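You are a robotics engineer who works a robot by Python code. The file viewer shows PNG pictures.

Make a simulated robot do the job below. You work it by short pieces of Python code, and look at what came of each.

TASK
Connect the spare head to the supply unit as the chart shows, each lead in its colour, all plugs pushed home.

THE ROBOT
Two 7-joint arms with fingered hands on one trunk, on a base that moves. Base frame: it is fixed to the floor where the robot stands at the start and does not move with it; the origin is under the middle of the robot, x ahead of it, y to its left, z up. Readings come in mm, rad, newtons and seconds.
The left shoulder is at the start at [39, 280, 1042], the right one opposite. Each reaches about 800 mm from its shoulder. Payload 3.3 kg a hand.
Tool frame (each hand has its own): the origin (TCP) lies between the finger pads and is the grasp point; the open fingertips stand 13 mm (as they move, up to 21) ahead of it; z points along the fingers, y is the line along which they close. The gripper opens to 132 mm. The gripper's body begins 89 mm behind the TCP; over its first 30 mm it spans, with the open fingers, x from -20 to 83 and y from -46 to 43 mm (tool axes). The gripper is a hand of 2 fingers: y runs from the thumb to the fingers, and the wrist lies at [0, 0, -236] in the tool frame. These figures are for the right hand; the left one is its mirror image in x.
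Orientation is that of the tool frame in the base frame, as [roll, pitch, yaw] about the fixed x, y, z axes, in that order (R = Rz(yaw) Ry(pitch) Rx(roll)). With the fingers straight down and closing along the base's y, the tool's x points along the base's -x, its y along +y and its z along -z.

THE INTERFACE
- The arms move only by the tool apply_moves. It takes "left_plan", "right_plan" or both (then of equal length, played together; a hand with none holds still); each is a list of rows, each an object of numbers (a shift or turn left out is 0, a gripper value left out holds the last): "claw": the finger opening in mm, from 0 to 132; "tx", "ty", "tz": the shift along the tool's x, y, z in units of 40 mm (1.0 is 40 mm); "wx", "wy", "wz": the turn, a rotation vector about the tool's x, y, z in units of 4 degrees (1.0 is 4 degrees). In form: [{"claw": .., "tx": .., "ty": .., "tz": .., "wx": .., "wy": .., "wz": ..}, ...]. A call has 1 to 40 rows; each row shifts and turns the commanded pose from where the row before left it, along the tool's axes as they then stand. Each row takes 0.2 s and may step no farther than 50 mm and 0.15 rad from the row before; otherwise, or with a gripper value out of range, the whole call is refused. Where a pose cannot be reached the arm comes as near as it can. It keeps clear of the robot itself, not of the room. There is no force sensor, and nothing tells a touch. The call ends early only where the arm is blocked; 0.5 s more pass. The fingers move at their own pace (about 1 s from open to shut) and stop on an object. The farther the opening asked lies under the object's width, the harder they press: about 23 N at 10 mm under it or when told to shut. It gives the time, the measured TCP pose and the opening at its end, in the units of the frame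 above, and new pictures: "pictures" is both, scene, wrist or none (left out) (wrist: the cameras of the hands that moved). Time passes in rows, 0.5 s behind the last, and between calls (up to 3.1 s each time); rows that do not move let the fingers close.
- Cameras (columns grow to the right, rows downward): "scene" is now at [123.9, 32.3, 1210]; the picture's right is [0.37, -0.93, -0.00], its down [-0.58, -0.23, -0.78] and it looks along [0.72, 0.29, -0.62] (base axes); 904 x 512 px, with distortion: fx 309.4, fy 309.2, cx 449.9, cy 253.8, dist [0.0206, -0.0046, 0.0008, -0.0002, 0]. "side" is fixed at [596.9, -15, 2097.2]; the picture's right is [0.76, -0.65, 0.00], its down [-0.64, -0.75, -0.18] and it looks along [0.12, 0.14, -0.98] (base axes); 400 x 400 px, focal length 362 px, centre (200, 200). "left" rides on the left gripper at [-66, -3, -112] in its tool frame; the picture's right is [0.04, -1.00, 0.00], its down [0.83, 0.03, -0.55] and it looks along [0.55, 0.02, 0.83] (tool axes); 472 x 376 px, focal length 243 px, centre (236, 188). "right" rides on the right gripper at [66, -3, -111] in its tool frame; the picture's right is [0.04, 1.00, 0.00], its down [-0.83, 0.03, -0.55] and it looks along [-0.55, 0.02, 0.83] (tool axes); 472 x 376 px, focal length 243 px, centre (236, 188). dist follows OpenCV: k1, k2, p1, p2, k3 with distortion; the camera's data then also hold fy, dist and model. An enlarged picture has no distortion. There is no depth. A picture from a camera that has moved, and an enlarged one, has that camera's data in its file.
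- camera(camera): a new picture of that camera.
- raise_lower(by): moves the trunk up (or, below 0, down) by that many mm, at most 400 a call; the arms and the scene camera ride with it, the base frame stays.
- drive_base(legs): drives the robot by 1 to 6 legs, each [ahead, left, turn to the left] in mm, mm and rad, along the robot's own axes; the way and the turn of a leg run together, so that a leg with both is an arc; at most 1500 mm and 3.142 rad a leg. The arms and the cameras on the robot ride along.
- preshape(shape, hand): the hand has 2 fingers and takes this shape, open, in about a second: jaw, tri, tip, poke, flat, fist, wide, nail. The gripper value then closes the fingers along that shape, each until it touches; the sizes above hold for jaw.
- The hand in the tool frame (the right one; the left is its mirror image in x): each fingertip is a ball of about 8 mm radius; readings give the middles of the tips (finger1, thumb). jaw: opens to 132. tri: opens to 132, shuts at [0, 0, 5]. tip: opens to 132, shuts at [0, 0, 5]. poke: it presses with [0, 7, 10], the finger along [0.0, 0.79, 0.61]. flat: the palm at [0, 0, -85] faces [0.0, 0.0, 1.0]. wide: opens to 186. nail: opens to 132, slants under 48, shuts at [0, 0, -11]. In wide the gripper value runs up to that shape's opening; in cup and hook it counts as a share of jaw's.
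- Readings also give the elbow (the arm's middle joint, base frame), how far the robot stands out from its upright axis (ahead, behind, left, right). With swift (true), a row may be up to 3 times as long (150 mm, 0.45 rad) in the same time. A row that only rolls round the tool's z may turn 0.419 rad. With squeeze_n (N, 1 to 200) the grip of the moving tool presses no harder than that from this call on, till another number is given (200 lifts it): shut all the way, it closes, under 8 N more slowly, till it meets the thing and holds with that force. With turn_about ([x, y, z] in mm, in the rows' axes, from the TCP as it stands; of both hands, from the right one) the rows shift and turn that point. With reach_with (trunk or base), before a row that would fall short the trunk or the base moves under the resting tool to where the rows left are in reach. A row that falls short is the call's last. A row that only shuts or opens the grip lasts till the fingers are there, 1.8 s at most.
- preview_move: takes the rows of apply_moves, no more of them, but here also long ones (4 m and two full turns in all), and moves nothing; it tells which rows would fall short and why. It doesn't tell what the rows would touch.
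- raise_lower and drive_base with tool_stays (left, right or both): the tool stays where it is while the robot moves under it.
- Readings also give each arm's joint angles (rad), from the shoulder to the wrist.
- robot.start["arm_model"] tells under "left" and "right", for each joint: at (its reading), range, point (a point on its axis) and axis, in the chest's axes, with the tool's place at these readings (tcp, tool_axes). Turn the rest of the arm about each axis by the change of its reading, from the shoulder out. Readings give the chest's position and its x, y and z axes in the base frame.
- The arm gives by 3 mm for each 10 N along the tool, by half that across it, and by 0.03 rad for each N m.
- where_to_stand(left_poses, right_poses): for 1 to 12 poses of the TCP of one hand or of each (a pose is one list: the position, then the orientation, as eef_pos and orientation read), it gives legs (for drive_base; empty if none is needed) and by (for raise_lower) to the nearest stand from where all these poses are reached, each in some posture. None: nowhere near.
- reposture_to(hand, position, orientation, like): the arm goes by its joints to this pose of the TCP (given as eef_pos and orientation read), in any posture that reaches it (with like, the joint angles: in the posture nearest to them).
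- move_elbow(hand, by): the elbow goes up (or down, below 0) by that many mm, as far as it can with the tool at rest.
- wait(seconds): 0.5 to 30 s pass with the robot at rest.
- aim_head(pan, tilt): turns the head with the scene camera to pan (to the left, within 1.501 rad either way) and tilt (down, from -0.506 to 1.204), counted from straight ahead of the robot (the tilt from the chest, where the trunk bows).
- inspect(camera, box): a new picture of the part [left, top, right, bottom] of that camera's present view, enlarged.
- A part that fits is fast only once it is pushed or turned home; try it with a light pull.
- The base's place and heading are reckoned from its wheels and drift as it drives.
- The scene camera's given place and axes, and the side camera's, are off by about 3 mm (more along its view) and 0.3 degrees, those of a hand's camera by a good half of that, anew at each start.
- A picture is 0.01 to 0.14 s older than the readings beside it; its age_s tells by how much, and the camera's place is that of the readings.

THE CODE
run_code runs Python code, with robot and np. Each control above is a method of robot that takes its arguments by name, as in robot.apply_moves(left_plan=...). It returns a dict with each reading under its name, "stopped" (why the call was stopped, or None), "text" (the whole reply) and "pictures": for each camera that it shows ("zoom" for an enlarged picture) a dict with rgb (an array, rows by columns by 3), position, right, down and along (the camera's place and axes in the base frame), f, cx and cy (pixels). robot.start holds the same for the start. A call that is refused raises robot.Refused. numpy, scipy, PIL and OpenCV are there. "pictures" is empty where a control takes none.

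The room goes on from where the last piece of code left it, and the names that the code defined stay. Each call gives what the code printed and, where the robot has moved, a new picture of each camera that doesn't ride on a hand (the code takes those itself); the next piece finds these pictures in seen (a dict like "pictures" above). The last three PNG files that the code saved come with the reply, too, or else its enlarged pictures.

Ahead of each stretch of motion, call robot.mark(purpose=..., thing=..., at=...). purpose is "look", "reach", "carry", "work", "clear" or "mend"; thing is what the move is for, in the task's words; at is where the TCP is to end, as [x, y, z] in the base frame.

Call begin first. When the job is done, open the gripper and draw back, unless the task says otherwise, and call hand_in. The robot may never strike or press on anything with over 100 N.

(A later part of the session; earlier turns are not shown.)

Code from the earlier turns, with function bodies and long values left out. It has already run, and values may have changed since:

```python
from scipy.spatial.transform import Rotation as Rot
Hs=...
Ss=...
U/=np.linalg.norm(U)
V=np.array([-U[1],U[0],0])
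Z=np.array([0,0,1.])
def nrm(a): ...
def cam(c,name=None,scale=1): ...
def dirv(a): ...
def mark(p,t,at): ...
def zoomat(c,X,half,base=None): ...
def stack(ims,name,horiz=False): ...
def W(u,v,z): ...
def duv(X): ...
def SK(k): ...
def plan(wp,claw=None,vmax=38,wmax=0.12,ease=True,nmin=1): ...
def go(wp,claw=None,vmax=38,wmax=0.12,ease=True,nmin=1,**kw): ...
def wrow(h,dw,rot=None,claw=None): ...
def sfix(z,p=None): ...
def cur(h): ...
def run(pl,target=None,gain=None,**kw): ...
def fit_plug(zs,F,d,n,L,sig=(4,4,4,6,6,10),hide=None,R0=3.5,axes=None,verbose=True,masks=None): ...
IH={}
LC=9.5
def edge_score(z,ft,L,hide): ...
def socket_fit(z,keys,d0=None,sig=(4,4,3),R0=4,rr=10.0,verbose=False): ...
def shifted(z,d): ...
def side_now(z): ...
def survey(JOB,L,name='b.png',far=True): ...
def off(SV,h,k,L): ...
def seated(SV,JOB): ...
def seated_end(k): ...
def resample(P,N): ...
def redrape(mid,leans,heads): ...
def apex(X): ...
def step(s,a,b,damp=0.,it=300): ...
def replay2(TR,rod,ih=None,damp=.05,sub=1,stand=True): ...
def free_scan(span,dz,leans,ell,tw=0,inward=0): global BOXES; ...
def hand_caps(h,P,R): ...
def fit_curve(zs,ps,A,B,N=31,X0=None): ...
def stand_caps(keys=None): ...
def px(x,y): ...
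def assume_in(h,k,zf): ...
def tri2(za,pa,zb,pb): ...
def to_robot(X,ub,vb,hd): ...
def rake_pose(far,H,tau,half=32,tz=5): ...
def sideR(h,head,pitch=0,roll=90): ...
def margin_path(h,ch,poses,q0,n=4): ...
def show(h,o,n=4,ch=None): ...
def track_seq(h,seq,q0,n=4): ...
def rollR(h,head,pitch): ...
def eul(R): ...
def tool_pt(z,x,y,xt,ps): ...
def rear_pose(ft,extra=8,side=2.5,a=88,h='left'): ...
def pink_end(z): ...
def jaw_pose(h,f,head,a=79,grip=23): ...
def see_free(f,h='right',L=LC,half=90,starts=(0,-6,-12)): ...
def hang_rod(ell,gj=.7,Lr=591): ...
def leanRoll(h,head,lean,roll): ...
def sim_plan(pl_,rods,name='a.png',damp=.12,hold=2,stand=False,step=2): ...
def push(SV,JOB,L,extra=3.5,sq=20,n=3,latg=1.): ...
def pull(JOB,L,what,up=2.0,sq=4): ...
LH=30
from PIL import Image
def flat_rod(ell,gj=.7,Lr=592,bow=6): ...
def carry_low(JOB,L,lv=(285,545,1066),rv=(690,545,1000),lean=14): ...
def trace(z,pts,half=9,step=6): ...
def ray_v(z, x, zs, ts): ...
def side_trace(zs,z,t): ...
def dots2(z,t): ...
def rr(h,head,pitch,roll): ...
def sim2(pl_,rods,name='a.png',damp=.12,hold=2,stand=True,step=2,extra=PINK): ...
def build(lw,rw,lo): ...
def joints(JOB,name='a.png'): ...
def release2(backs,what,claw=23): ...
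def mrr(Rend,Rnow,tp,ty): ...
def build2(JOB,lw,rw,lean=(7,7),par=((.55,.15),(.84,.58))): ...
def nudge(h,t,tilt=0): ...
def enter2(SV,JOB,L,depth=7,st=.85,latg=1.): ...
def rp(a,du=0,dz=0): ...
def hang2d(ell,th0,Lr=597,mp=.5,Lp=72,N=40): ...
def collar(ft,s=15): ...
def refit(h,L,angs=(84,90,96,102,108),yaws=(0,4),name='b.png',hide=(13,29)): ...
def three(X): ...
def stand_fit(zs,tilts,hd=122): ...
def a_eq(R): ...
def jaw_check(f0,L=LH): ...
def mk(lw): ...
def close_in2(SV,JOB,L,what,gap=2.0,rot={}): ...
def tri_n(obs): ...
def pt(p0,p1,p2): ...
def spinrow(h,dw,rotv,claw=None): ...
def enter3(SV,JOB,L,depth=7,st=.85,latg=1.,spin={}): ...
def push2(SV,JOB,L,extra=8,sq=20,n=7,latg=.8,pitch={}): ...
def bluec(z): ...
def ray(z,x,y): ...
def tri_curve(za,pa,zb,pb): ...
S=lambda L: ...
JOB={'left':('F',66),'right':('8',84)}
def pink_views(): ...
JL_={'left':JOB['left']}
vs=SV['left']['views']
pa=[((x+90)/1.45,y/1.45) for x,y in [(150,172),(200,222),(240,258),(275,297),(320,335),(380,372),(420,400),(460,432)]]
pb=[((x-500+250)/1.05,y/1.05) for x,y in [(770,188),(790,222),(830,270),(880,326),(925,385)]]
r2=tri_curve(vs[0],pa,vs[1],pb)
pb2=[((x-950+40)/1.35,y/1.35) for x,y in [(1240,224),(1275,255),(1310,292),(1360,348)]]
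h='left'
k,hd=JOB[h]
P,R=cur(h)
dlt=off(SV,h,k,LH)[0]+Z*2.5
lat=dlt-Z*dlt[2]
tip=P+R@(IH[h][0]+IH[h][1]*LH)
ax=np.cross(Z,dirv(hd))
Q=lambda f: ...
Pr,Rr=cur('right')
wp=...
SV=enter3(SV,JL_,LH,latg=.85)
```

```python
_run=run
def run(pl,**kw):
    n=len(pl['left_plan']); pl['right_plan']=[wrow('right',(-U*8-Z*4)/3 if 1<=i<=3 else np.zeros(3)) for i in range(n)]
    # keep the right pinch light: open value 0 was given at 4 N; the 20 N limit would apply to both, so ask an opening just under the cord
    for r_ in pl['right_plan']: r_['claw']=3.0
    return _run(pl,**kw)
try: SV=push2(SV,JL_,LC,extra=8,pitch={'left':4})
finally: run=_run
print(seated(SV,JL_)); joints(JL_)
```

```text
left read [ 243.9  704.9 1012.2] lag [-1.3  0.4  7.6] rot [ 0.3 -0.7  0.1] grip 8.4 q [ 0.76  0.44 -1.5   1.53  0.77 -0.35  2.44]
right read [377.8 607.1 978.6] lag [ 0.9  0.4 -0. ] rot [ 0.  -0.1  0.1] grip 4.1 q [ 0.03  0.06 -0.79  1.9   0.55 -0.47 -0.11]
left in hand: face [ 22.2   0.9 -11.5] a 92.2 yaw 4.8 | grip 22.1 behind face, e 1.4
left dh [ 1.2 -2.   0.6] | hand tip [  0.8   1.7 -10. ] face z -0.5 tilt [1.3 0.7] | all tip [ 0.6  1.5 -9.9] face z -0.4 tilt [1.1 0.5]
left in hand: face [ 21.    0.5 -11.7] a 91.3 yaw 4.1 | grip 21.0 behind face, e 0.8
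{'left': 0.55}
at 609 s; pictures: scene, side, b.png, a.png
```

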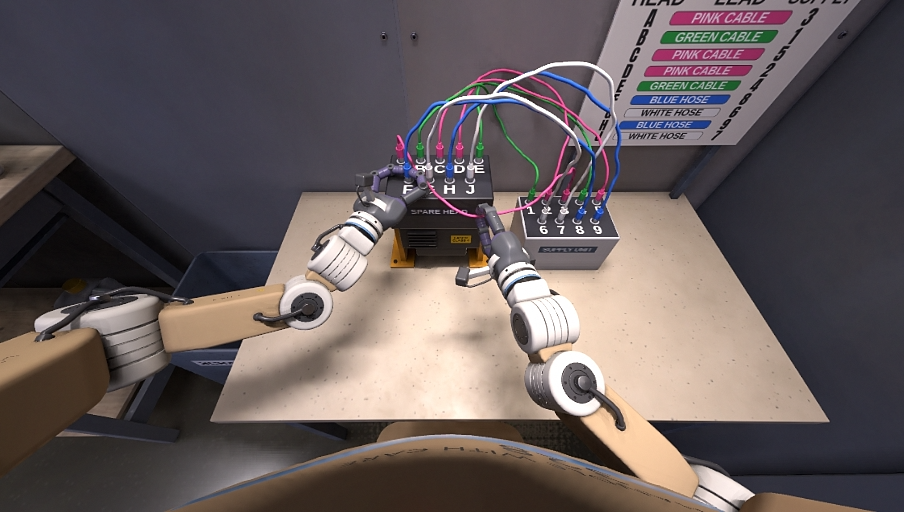

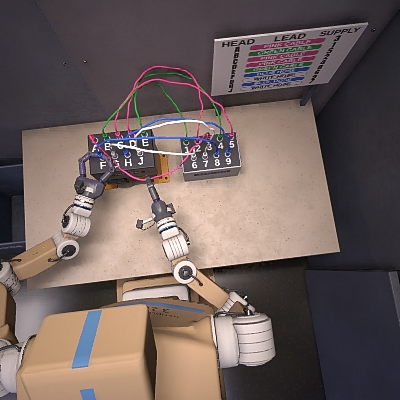

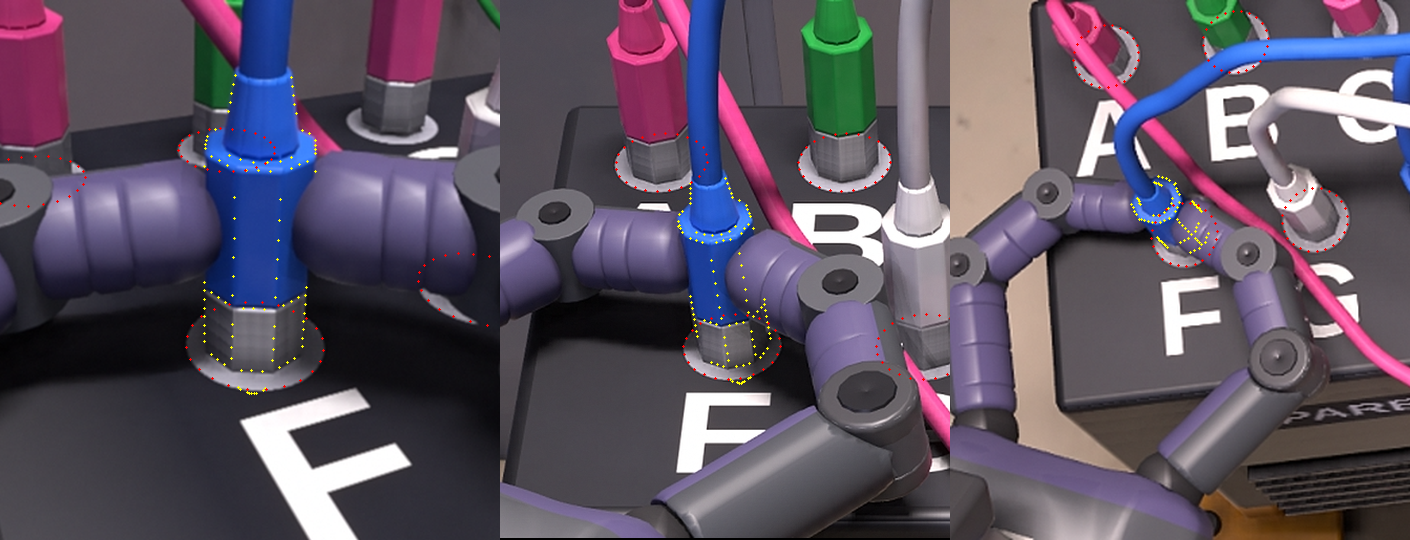

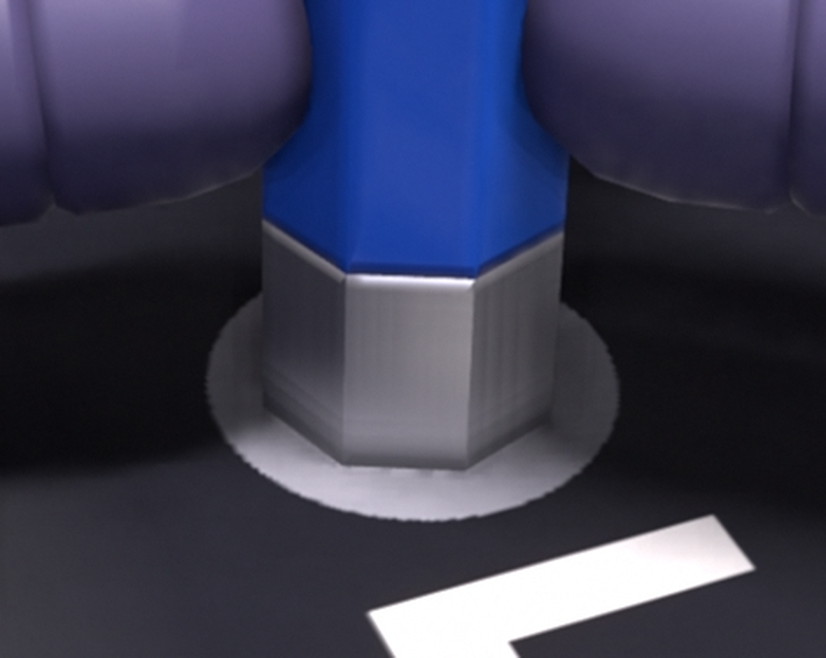

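```python
run({'left_plan':[wrow('left',-Z*2.2,claw=0)]},squeeze_n=22)
SV=survey(JL_,LC); print(seated(SV,JL_)); joints(JL_)
```

```text
left read [ 243.8  704.6 1011.9] lag [-1.4  0.1  9.5] rot [ 0.4 -0.7 -0.1] grip 8.1 q [ 0.78  0.44 -1.53  1.52  0.79 -0.36  2.45]
left dh [ 1.2 -1.8  0.3] | hand tip [ 0.4  1.3 -9.6] face z -0.1 tilt [1.2 1.3] | all tip [ 0.5  1.4 -9.8] face z -0.3 tilt [0.9 0.8]
left in hand: face [ 21.    0.7 -11.4] a 91.2 yaw 4.3 | grip 20.9 behind face, e 1.0
{'left': 0.49}
at 609 s; pictures: scene, side, b.png, a.png
```

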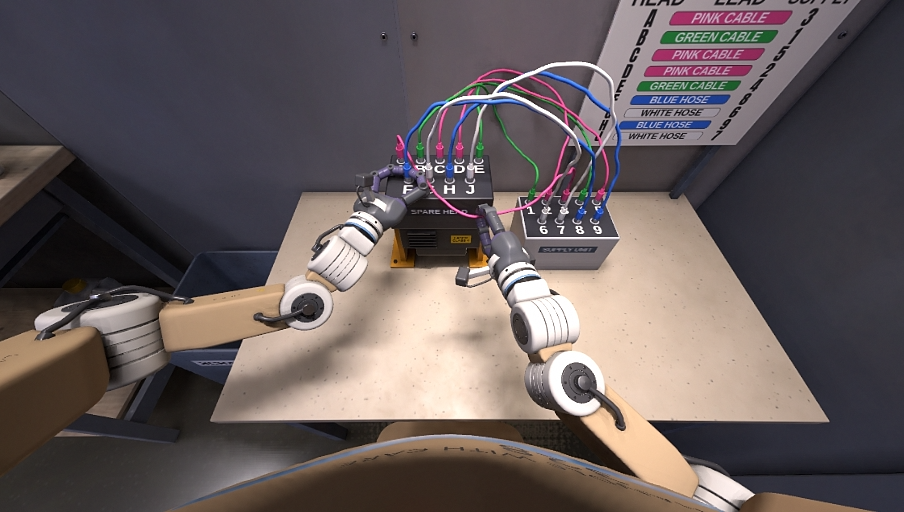

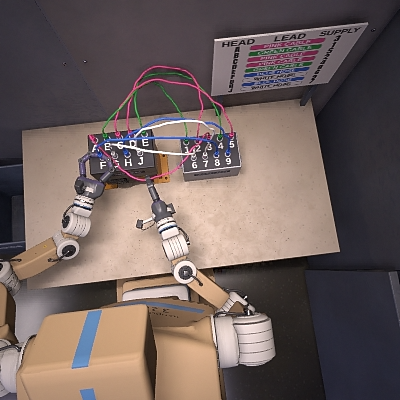

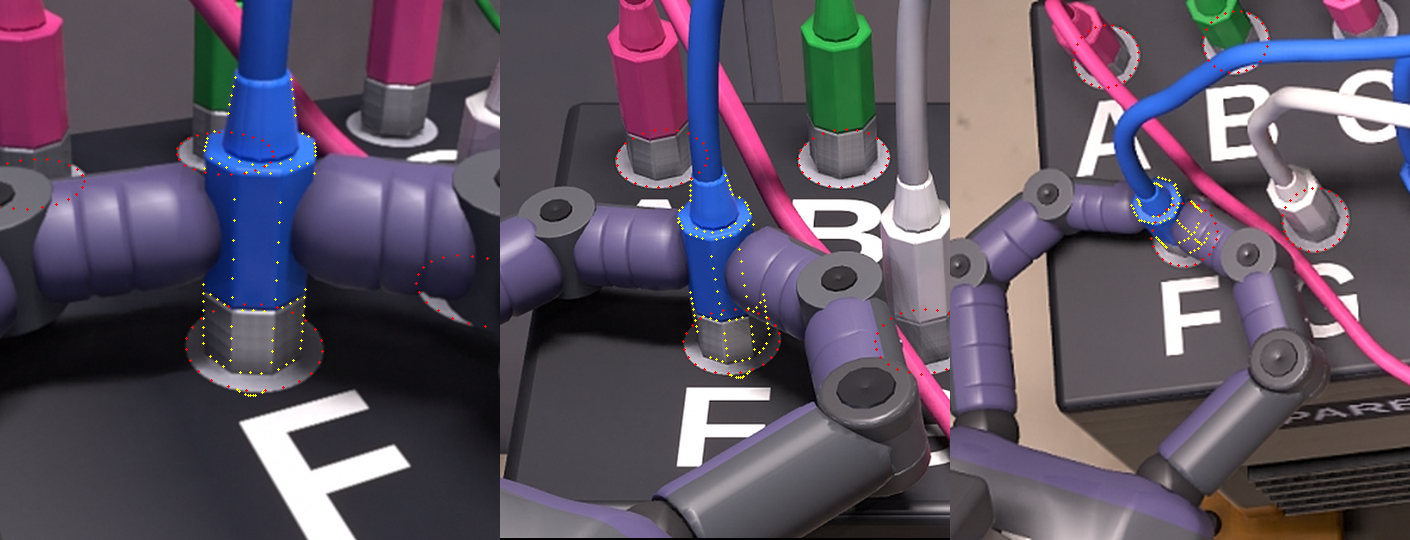

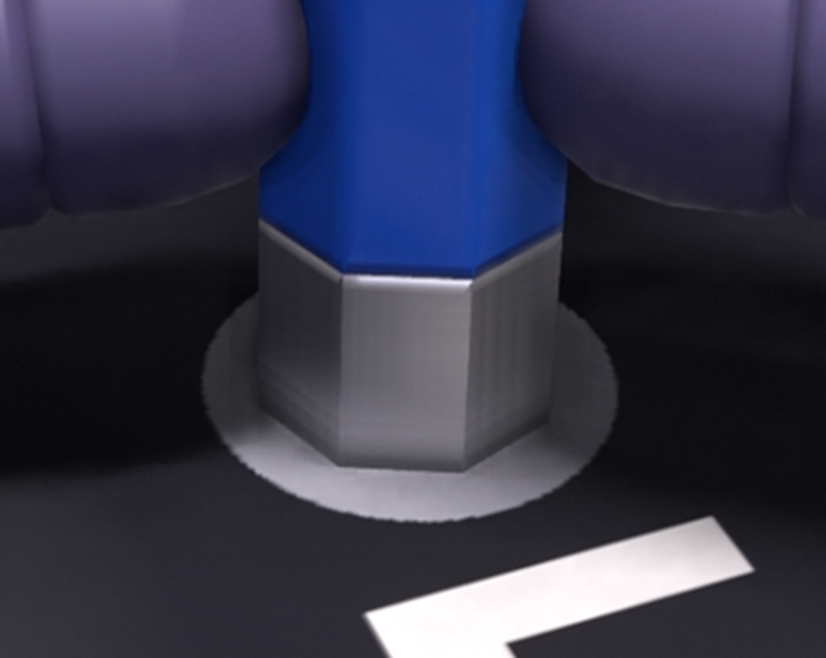

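```python
SV=pull(JL_,LC,'blue hose F-8',up=2.8); print(seated(SV,JL_)); joints(JL_)
```

```text
left read [ 242.3  703.8 1013.4] lag [-2.9 -0.6 -1.3] rot [-0.2 -0.1 -0. ] grip 7.9 q [ 0.78  0.46 -1.52  1.56  0.78 -0.38  2.44]
left dh [ 0.5 -1.8  0.7] | hand tip [ 0.4  1.1 -9.5] face z 0.0 tilt [1.4 1.3] | all tip [ 0.5  1.3 -9.9] face z -0.4 tilt [1.  0.6]
left in hand: face [ 22.4   0.2 -10.2] a 90.5 yaw 3.8 | grip 22.3 behind face, e 2.1
{'left': 0.44}
at 610 s; pictures: scene, side, b.png, a.png
```

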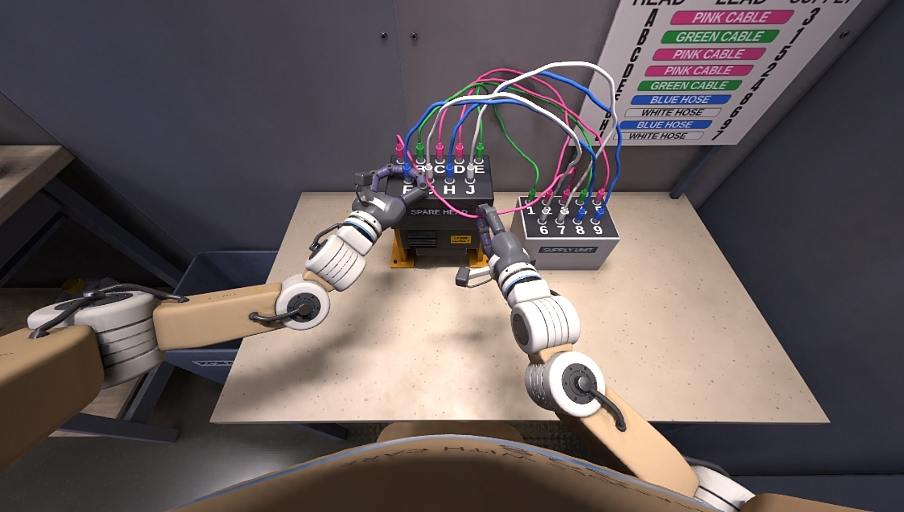

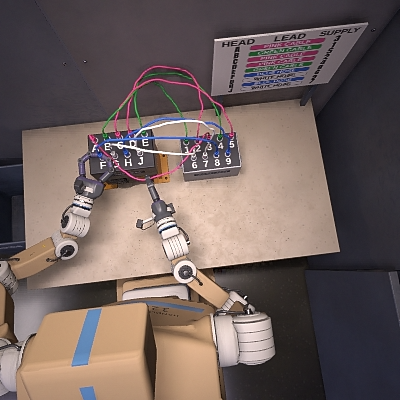

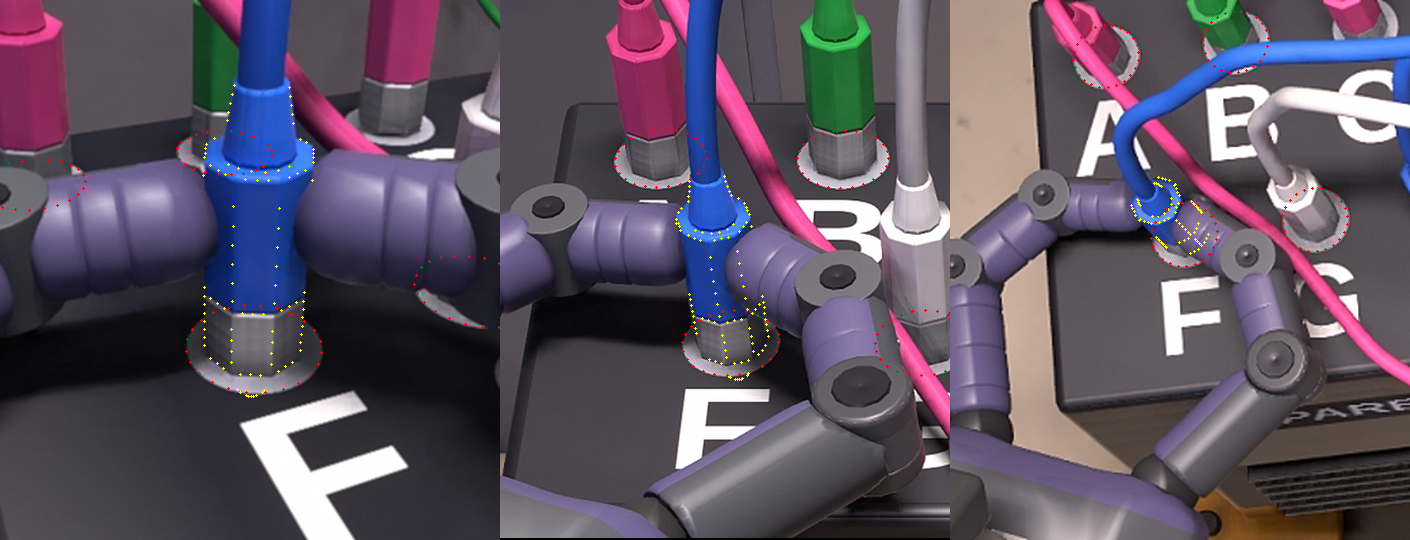

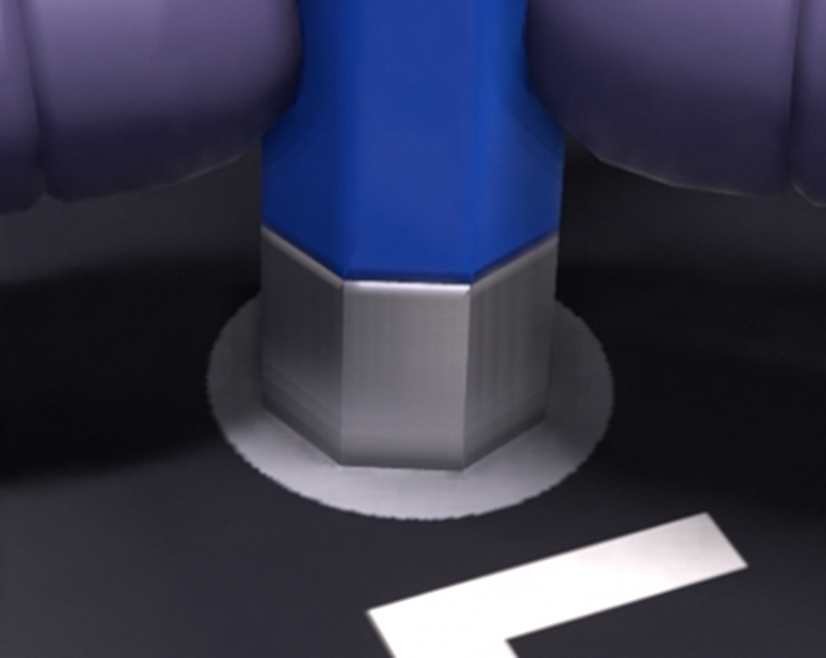

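```python
Pl,Rl=cur('left'); hl=nrm(Rl[:,2]-Z*Rl[2,2]); Pr,Rr=cur('right'); hr=nrm(Rr[:,2]-Z*Rr[2,2])
wp={'left':[(Pl-hl*40+Z*7,Rl),(Pl-hl*100+Z*28,Rl),(W(165,575,1048),Rl)],
    'right':[(Pr-hr*20-Z*8,Rr),(Pr-hr*60-Z*14,Rr),(W(440,520,962),Rr)]}
pl_=plan(wp,vmax=28)
pl_['left_plan']=[{'claw':20}]+pl_['left_plan']; pl_['right_plan']=[{'claw':26}]+pl_['right_plan']
for r_ in pl_['left_plan'][6:]: r_['claw']=45
for r_ in pl_['right_plan'][6:]: r_['claw']=45
t_=robot.preview_move(**pl_)['text']; print(len(pl_['left_plan']),t_[:200]); assert t_.startswith('every')
mark('clear','blue hose F-8',wp['left'][-1][0])
run(pl_,gain=0.7,squeeze_n=200)
b_sc=cam('scene'); b_sd=cam('side')
zh=sfix(zoomat('scene',SK('H')+V*25-U*20+Z*12,66,b_sc)); zs=sfix(zoomat('scene',SK('8')+V*25-U*20+Z*12,52,b_sc))
stack([Image.fromarray(np.array(z['rgb']).astype(np.uint8)).resize((1356,770),Image.LANCZOS) for z in (zh,zs)],'a.png')
zC=sfix(zoomat('scene',W(480,700,1060),190,b_sc)); zD=side_now(zoomat('side',W(440,740,1050),88,b_sd))
stack([Image.fromarray(np.array(zC['rgb']).astype(np.uint8)).resize((1356,770),Image.LANCZOS),Image.fromarray(np.array(zD['rgb']).astype(np.uint8)).resize((900,900),Image.LANCZOS)],'b.png')
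```

```text
9 every row is in reach
left fingertips at the last pose, as now bent (base frame): [[413.0, 391.0, 1047.0], [428.0, 371.0, 1049.0]]
right fingertips at the last pose, as now bent (base frame): [[642.0,
left read [ 165.5  573.1 1049.2] lag [ 0.5 -1.9  1.2] rot [-0.2 -0.2  0.1] grip 46.9 q [ 0.59  0.83 -1.63  2.21  1.08 -0.38  2.07]
right read [441.  519.1 962.9] lag [ 1.  -0.9  0.9] rot [-0.1 -0.1  0.1] grip 43.3 q [-0.26  0.31 -0.8   2.18  0.58 -0.35 -0.1 ]
at 613 s; pictures: scene, side, a.png, b.png
```

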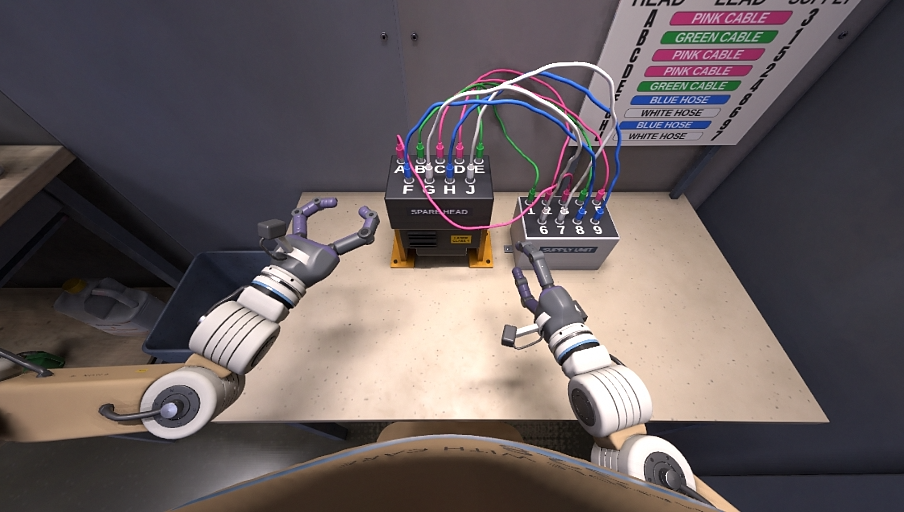

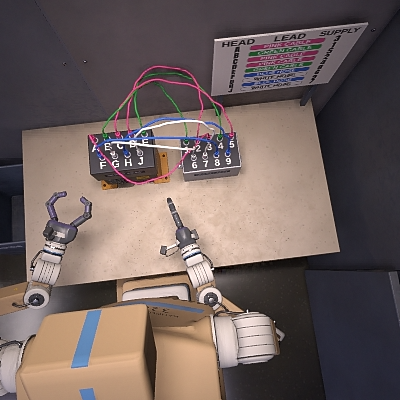

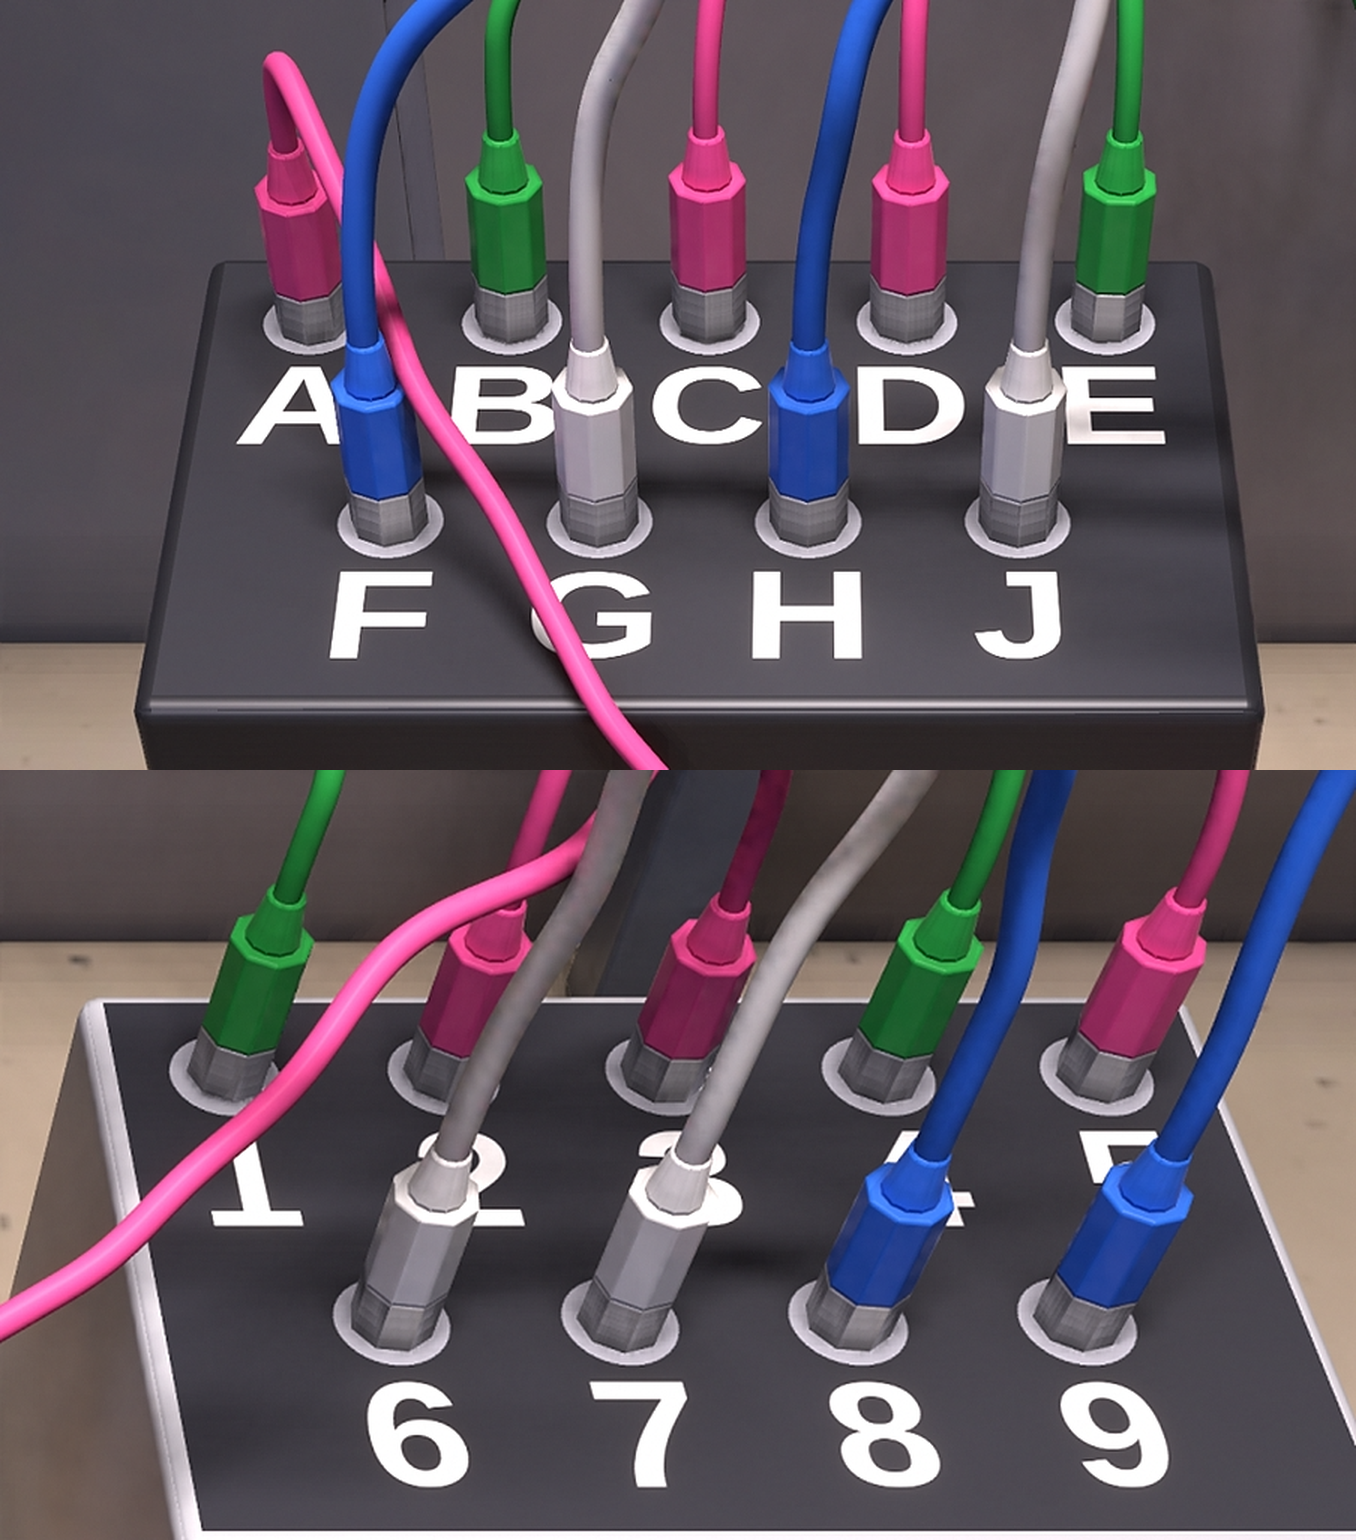

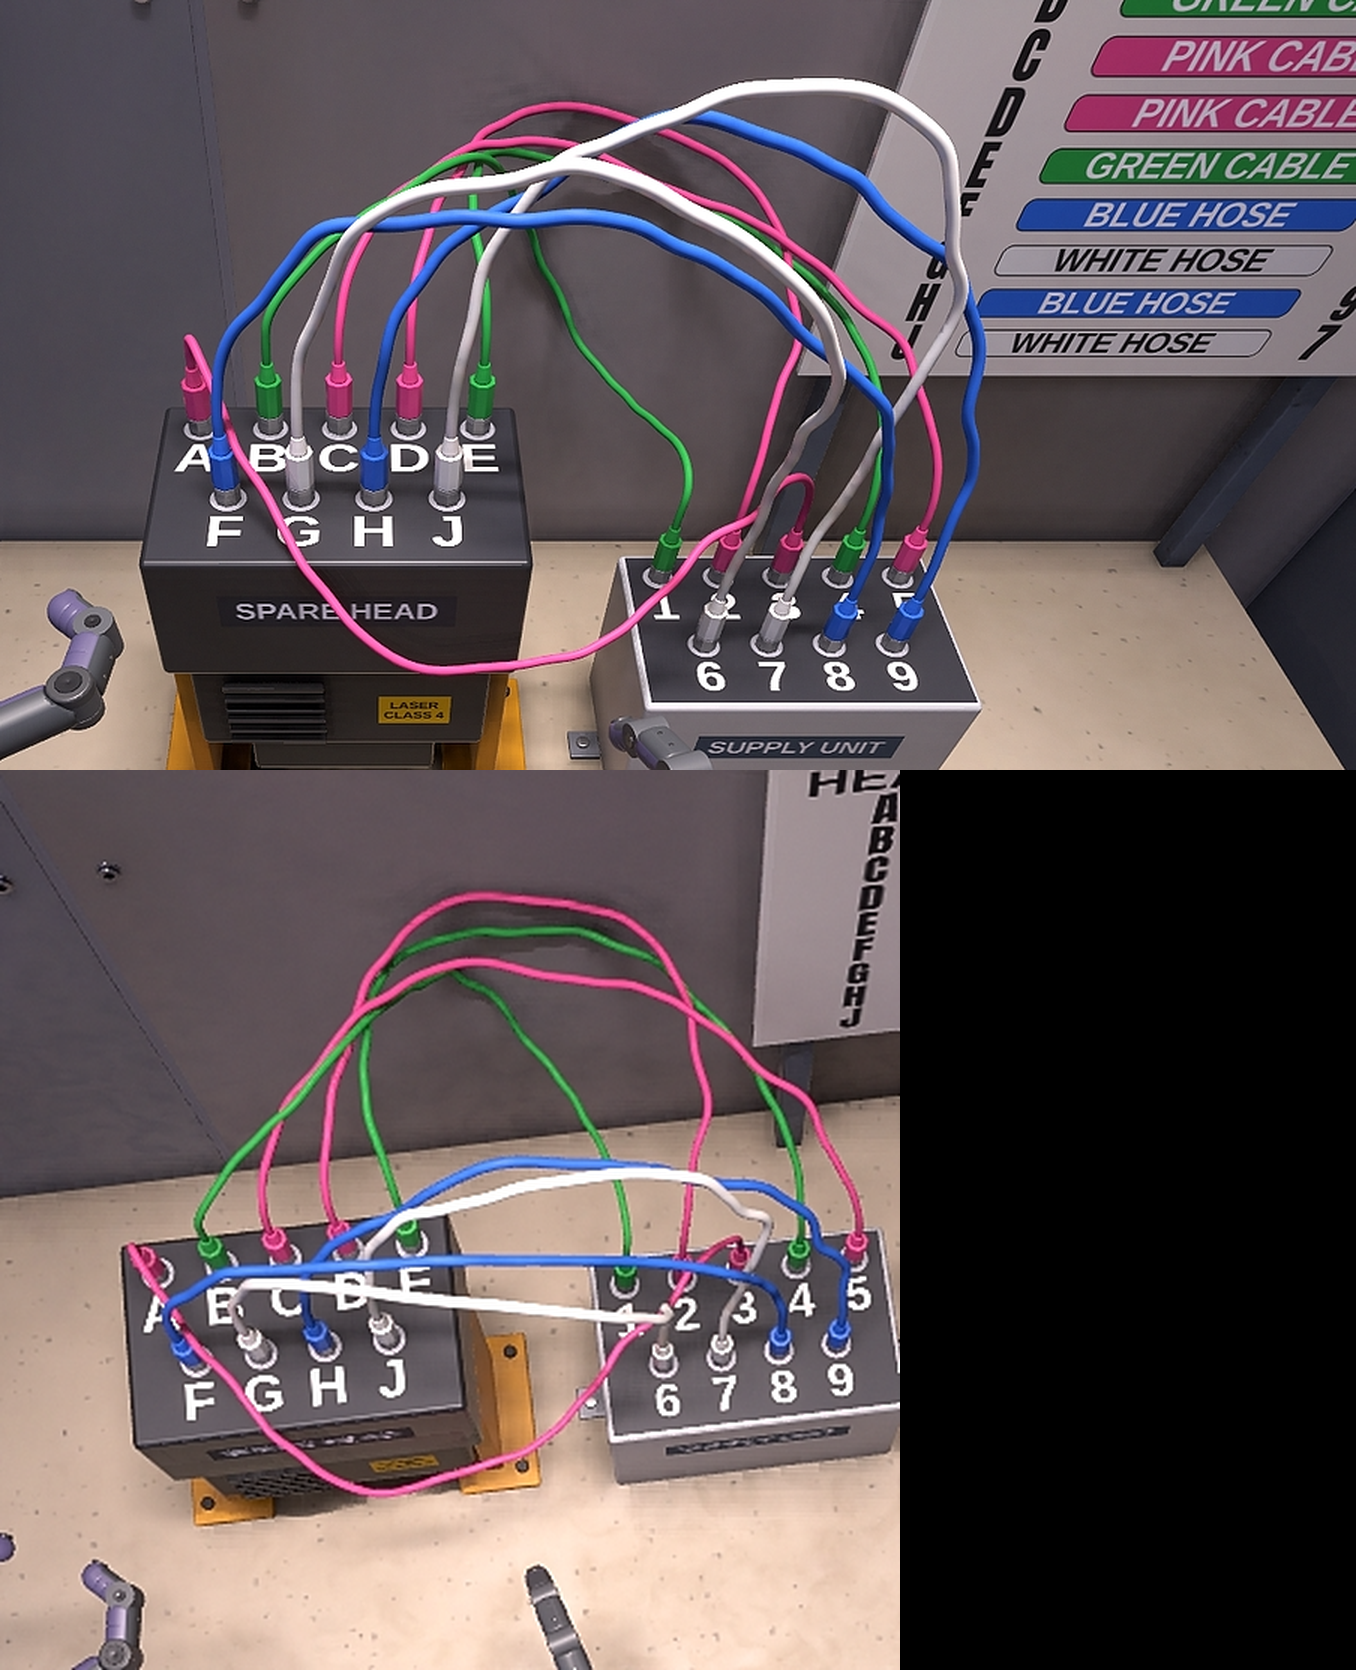

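```python
b_sc=cam('scene'); tiles=[]
for k in list(Hs)+list(Ss):
    z=sfix(zoomat('scene',SK(k)+Z*4,14,b_sc)); im=Image.fromarray(np.array(z['rgb']).astype(np.uint8)); w,h_=im.size
    im=im.crop((w//2-h_//2,0,w//2+h_//2,h_)).resize((300,300),Image.LANCZOS)
    from PIL import ImageDraw
    ImageDraw.Draw(im).text((5,5),k,fill=(255,255,0)); tiles.append(im)
o=Image.new('RGB',(1500,1200))
for i,t in enumerate(tiles):
    j=i if i<9 else i+1
    o.paste(t,((j%5)*300,(j//5)*300))
o.save('a.png')
z=robot.inspect(camera='side',box=[205,15,375,105])['pictures']['zoom']; im1=Image.fromarray(np.array(z['rgb']).astype(np.uint8))
z=robot.inspect(camera='scene',box=[570,0,880,155])['pictures']['zoom']; im2=Image.fromarray(np.array(z['rgb']).astype(np.uint8))
stack([im1.resize((im1.width*2,im1.height*2),Image.LANCZOS),im2],'b.png')
```

```text
at 613 s; pictures: a.png, b.png
```

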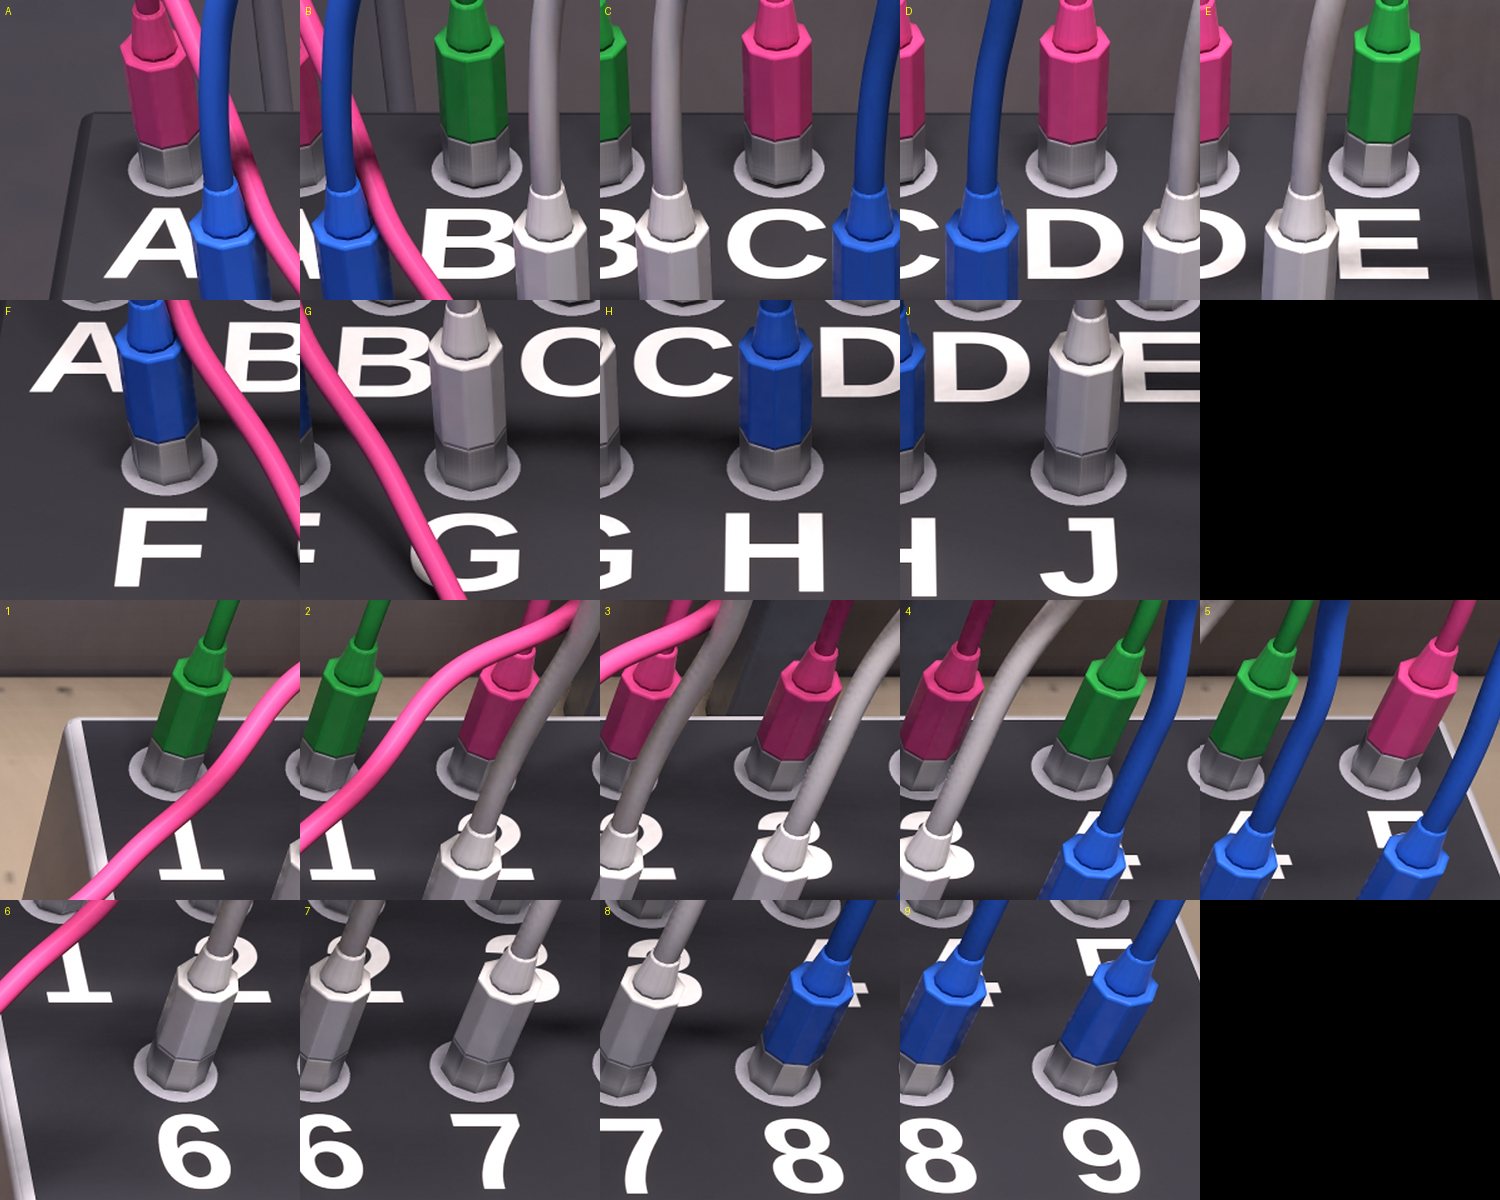

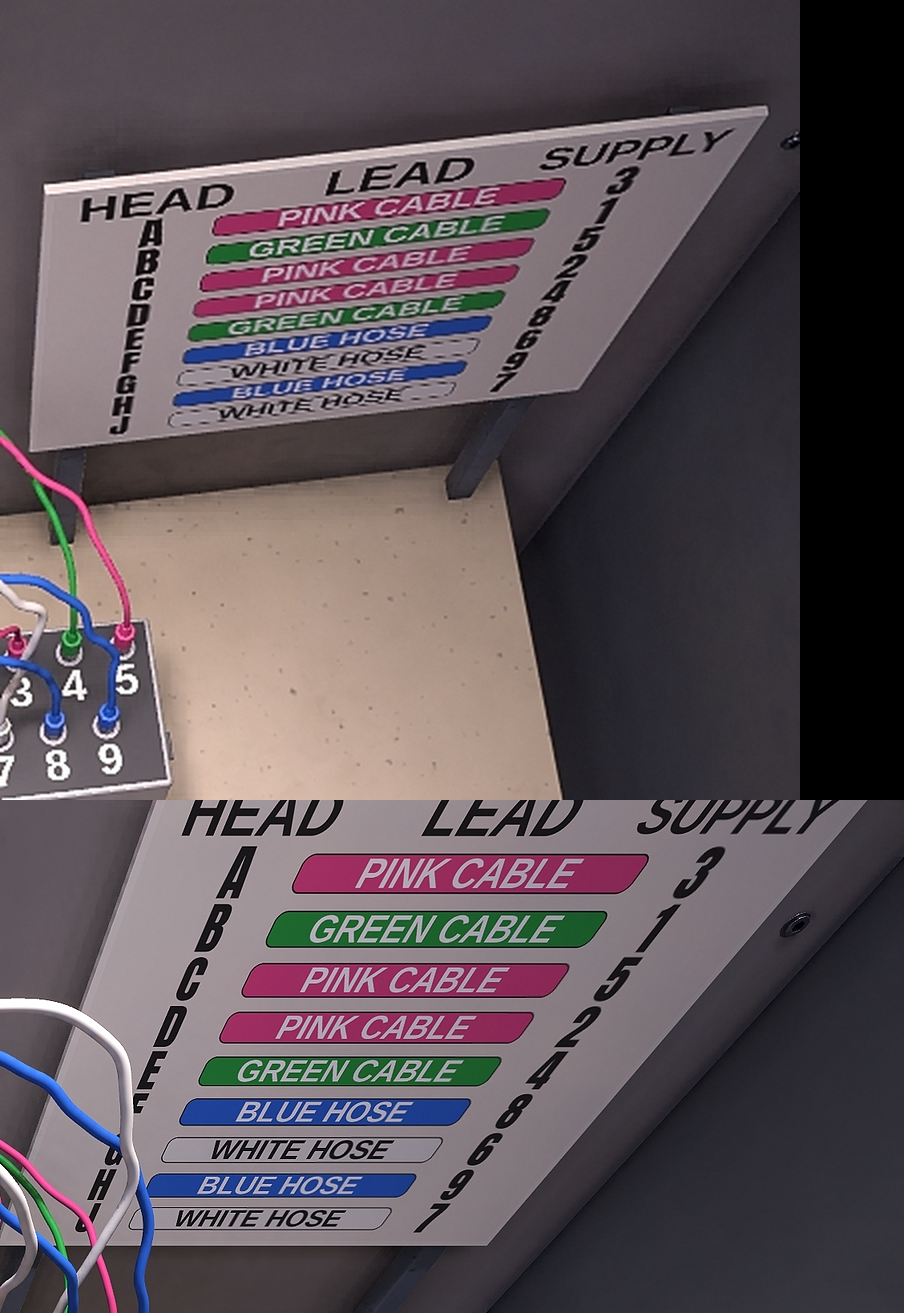

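```python
tiles=[]
z=sfix(zoomat('scene',SK('C')+Z*12,75,b_sc))
ims=[]
for ks in (('B','C'),('C','D'),('D','E')):
    X=(SK(ks[0])+SK(ks[1]))/2+Z*14; zz_=sfix(zoomat('scene',X,38,b_sc)); ims.append(Image.fromarray(np.array(zz_['rgb']).astype(np.uint8)))
stack(ims[:2],'a.png')
zh=sfix(zoomat('scene',SK('C')+Z*14,66,b_sc)); dc=socket_fit(zh,list('ABCDE'),sig=(3,3,.5),R0=3); zsd=side_now(zoomat('side',SK('C')+Z*14,30,b_sd)); dd=socket_fit(zsd,list('ABCDE'),sig=(1,1,.3),R0=2)
for k in 'ABCDE':
    zk=shifted(sfix(zoomat('scene',SK(k)+Z*14,38,b_sc)),dc); best=[]
    for hd_ in (60,75,90):
        f=fit_plug([zk,shifted(zsd,dd)],SK(k),-Z,-dirv(hd_),1.0,sig=(1.5,.4,.4,2,2,10),R0=1.5,verbose=False); best.append((edge_score(zk,f,1.0,None),f))
    s,f=max(best,key=lambda x:x[0]); print(k,round(float(s),2),duv(f[0]-SK(k)).round(2),np.degrees(duv(f[1])[:2]).round(1))
```

```text
A 0.62 [ 0.    0.04 -0.04] [-0.1  2.6]
B 0.64 [ 0.15 -0.23  0.38] [-1.1 -1.9]
C 0.69 [-0.02  0.5   1.07] [-0.7 -0.3]
D 0.68 [-0.    0.37  0.48] [ 0.  -0.2]
E 0.68 [ 0.03 -0.45  0.74] [-0.8 -1.5]
at 613 s; pictures: a.png
```

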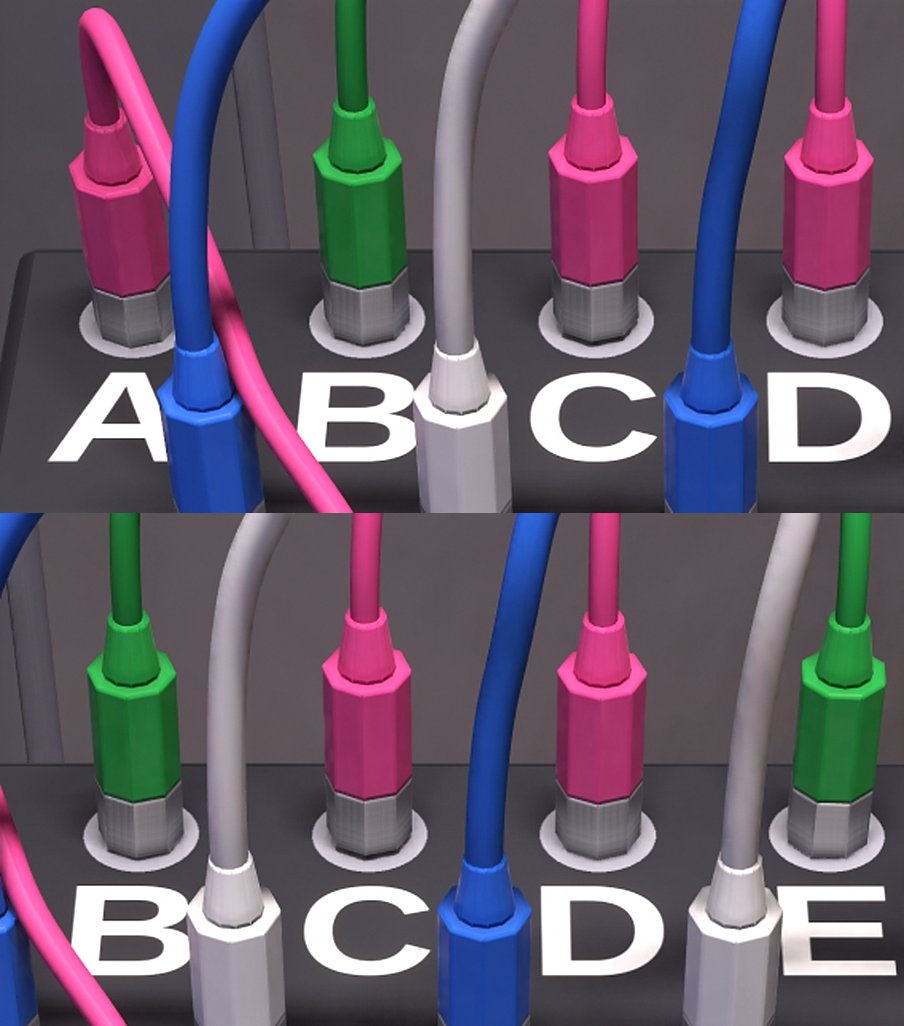

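```python
import glob,os
print(os.getcwd()); fs=sorted(glob.glob('**/*.png',recursive=True)); print(len(fs),fs[:10],fs[-10:])
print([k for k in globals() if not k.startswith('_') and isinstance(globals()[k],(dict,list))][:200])
```

```text
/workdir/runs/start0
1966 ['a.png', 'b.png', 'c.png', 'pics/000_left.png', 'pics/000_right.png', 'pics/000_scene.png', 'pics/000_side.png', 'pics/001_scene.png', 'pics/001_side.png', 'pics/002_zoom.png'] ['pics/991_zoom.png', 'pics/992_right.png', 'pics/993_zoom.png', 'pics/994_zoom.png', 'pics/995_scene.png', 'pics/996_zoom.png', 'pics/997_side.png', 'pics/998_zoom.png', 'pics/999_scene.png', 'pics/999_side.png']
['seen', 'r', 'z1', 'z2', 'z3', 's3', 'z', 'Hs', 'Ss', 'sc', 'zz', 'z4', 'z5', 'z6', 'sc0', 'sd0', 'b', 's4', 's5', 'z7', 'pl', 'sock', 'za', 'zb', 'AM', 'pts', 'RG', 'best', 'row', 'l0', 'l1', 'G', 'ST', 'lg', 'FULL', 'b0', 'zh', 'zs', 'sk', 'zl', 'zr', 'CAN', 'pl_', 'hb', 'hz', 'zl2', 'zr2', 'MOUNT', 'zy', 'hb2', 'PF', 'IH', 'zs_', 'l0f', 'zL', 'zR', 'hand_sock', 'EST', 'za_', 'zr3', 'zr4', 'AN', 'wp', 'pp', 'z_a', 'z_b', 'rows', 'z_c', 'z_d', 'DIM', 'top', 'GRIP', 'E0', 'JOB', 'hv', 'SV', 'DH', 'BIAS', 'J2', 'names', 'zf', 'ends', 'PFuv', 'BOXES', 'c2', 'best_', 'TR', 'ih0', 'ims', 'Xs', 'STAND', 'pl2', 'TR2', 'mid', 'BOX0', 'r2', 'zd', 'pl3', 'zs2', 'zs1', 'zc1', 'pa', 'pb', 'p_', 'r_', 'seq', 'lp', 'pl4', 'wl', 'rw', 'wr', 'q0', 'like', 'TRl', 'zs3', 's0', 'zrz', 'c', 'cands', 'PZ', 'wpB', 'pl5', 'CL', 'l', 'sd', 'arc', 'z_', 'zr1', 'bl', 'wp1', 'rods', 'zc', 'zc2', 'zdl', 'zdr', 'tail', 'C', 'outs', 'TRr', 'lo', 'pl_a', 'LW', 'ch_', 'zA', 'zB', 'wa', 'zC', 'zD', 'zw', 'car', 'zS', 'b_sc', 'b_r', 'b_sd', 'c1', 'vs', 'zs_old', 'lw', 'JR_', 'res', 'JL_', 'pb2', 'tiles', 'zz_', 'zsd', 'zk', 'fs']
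at 613 s; pictures: none, as the robot has not moved
```

```python
lf=sorted([f for f in fs if f.endswith('_left.png')],key=lambda f:int(os.path.basename(f).split('_')[0]))
print(len(lf)); im=Image.open(lf[50]); print(im.info)
print([f for f in os.listdir('pics') if not f.endswith('.png')][:5])
o=Image.new('RGB',(12*157,((len(lf[:108])+11)//12)*125))
for i,f in enumerate(lf[:108]):
    t=Image.open(f).convert('RGB').resize((157,125)); ImageDraw.Draw(t).text((2,2),os.path.basename(f).split('_')[0],fill=(255,255,0)); o.paste(t,((i%12)*157,(i//12)*125))
o.save('a.png')
```

```text
154
{}
['1451_scene.json', '1580_left.json', '1369_zoom.json', '1073_zoom.json', '1429_zoom.json']
at 613 s; pictures: a.png
```

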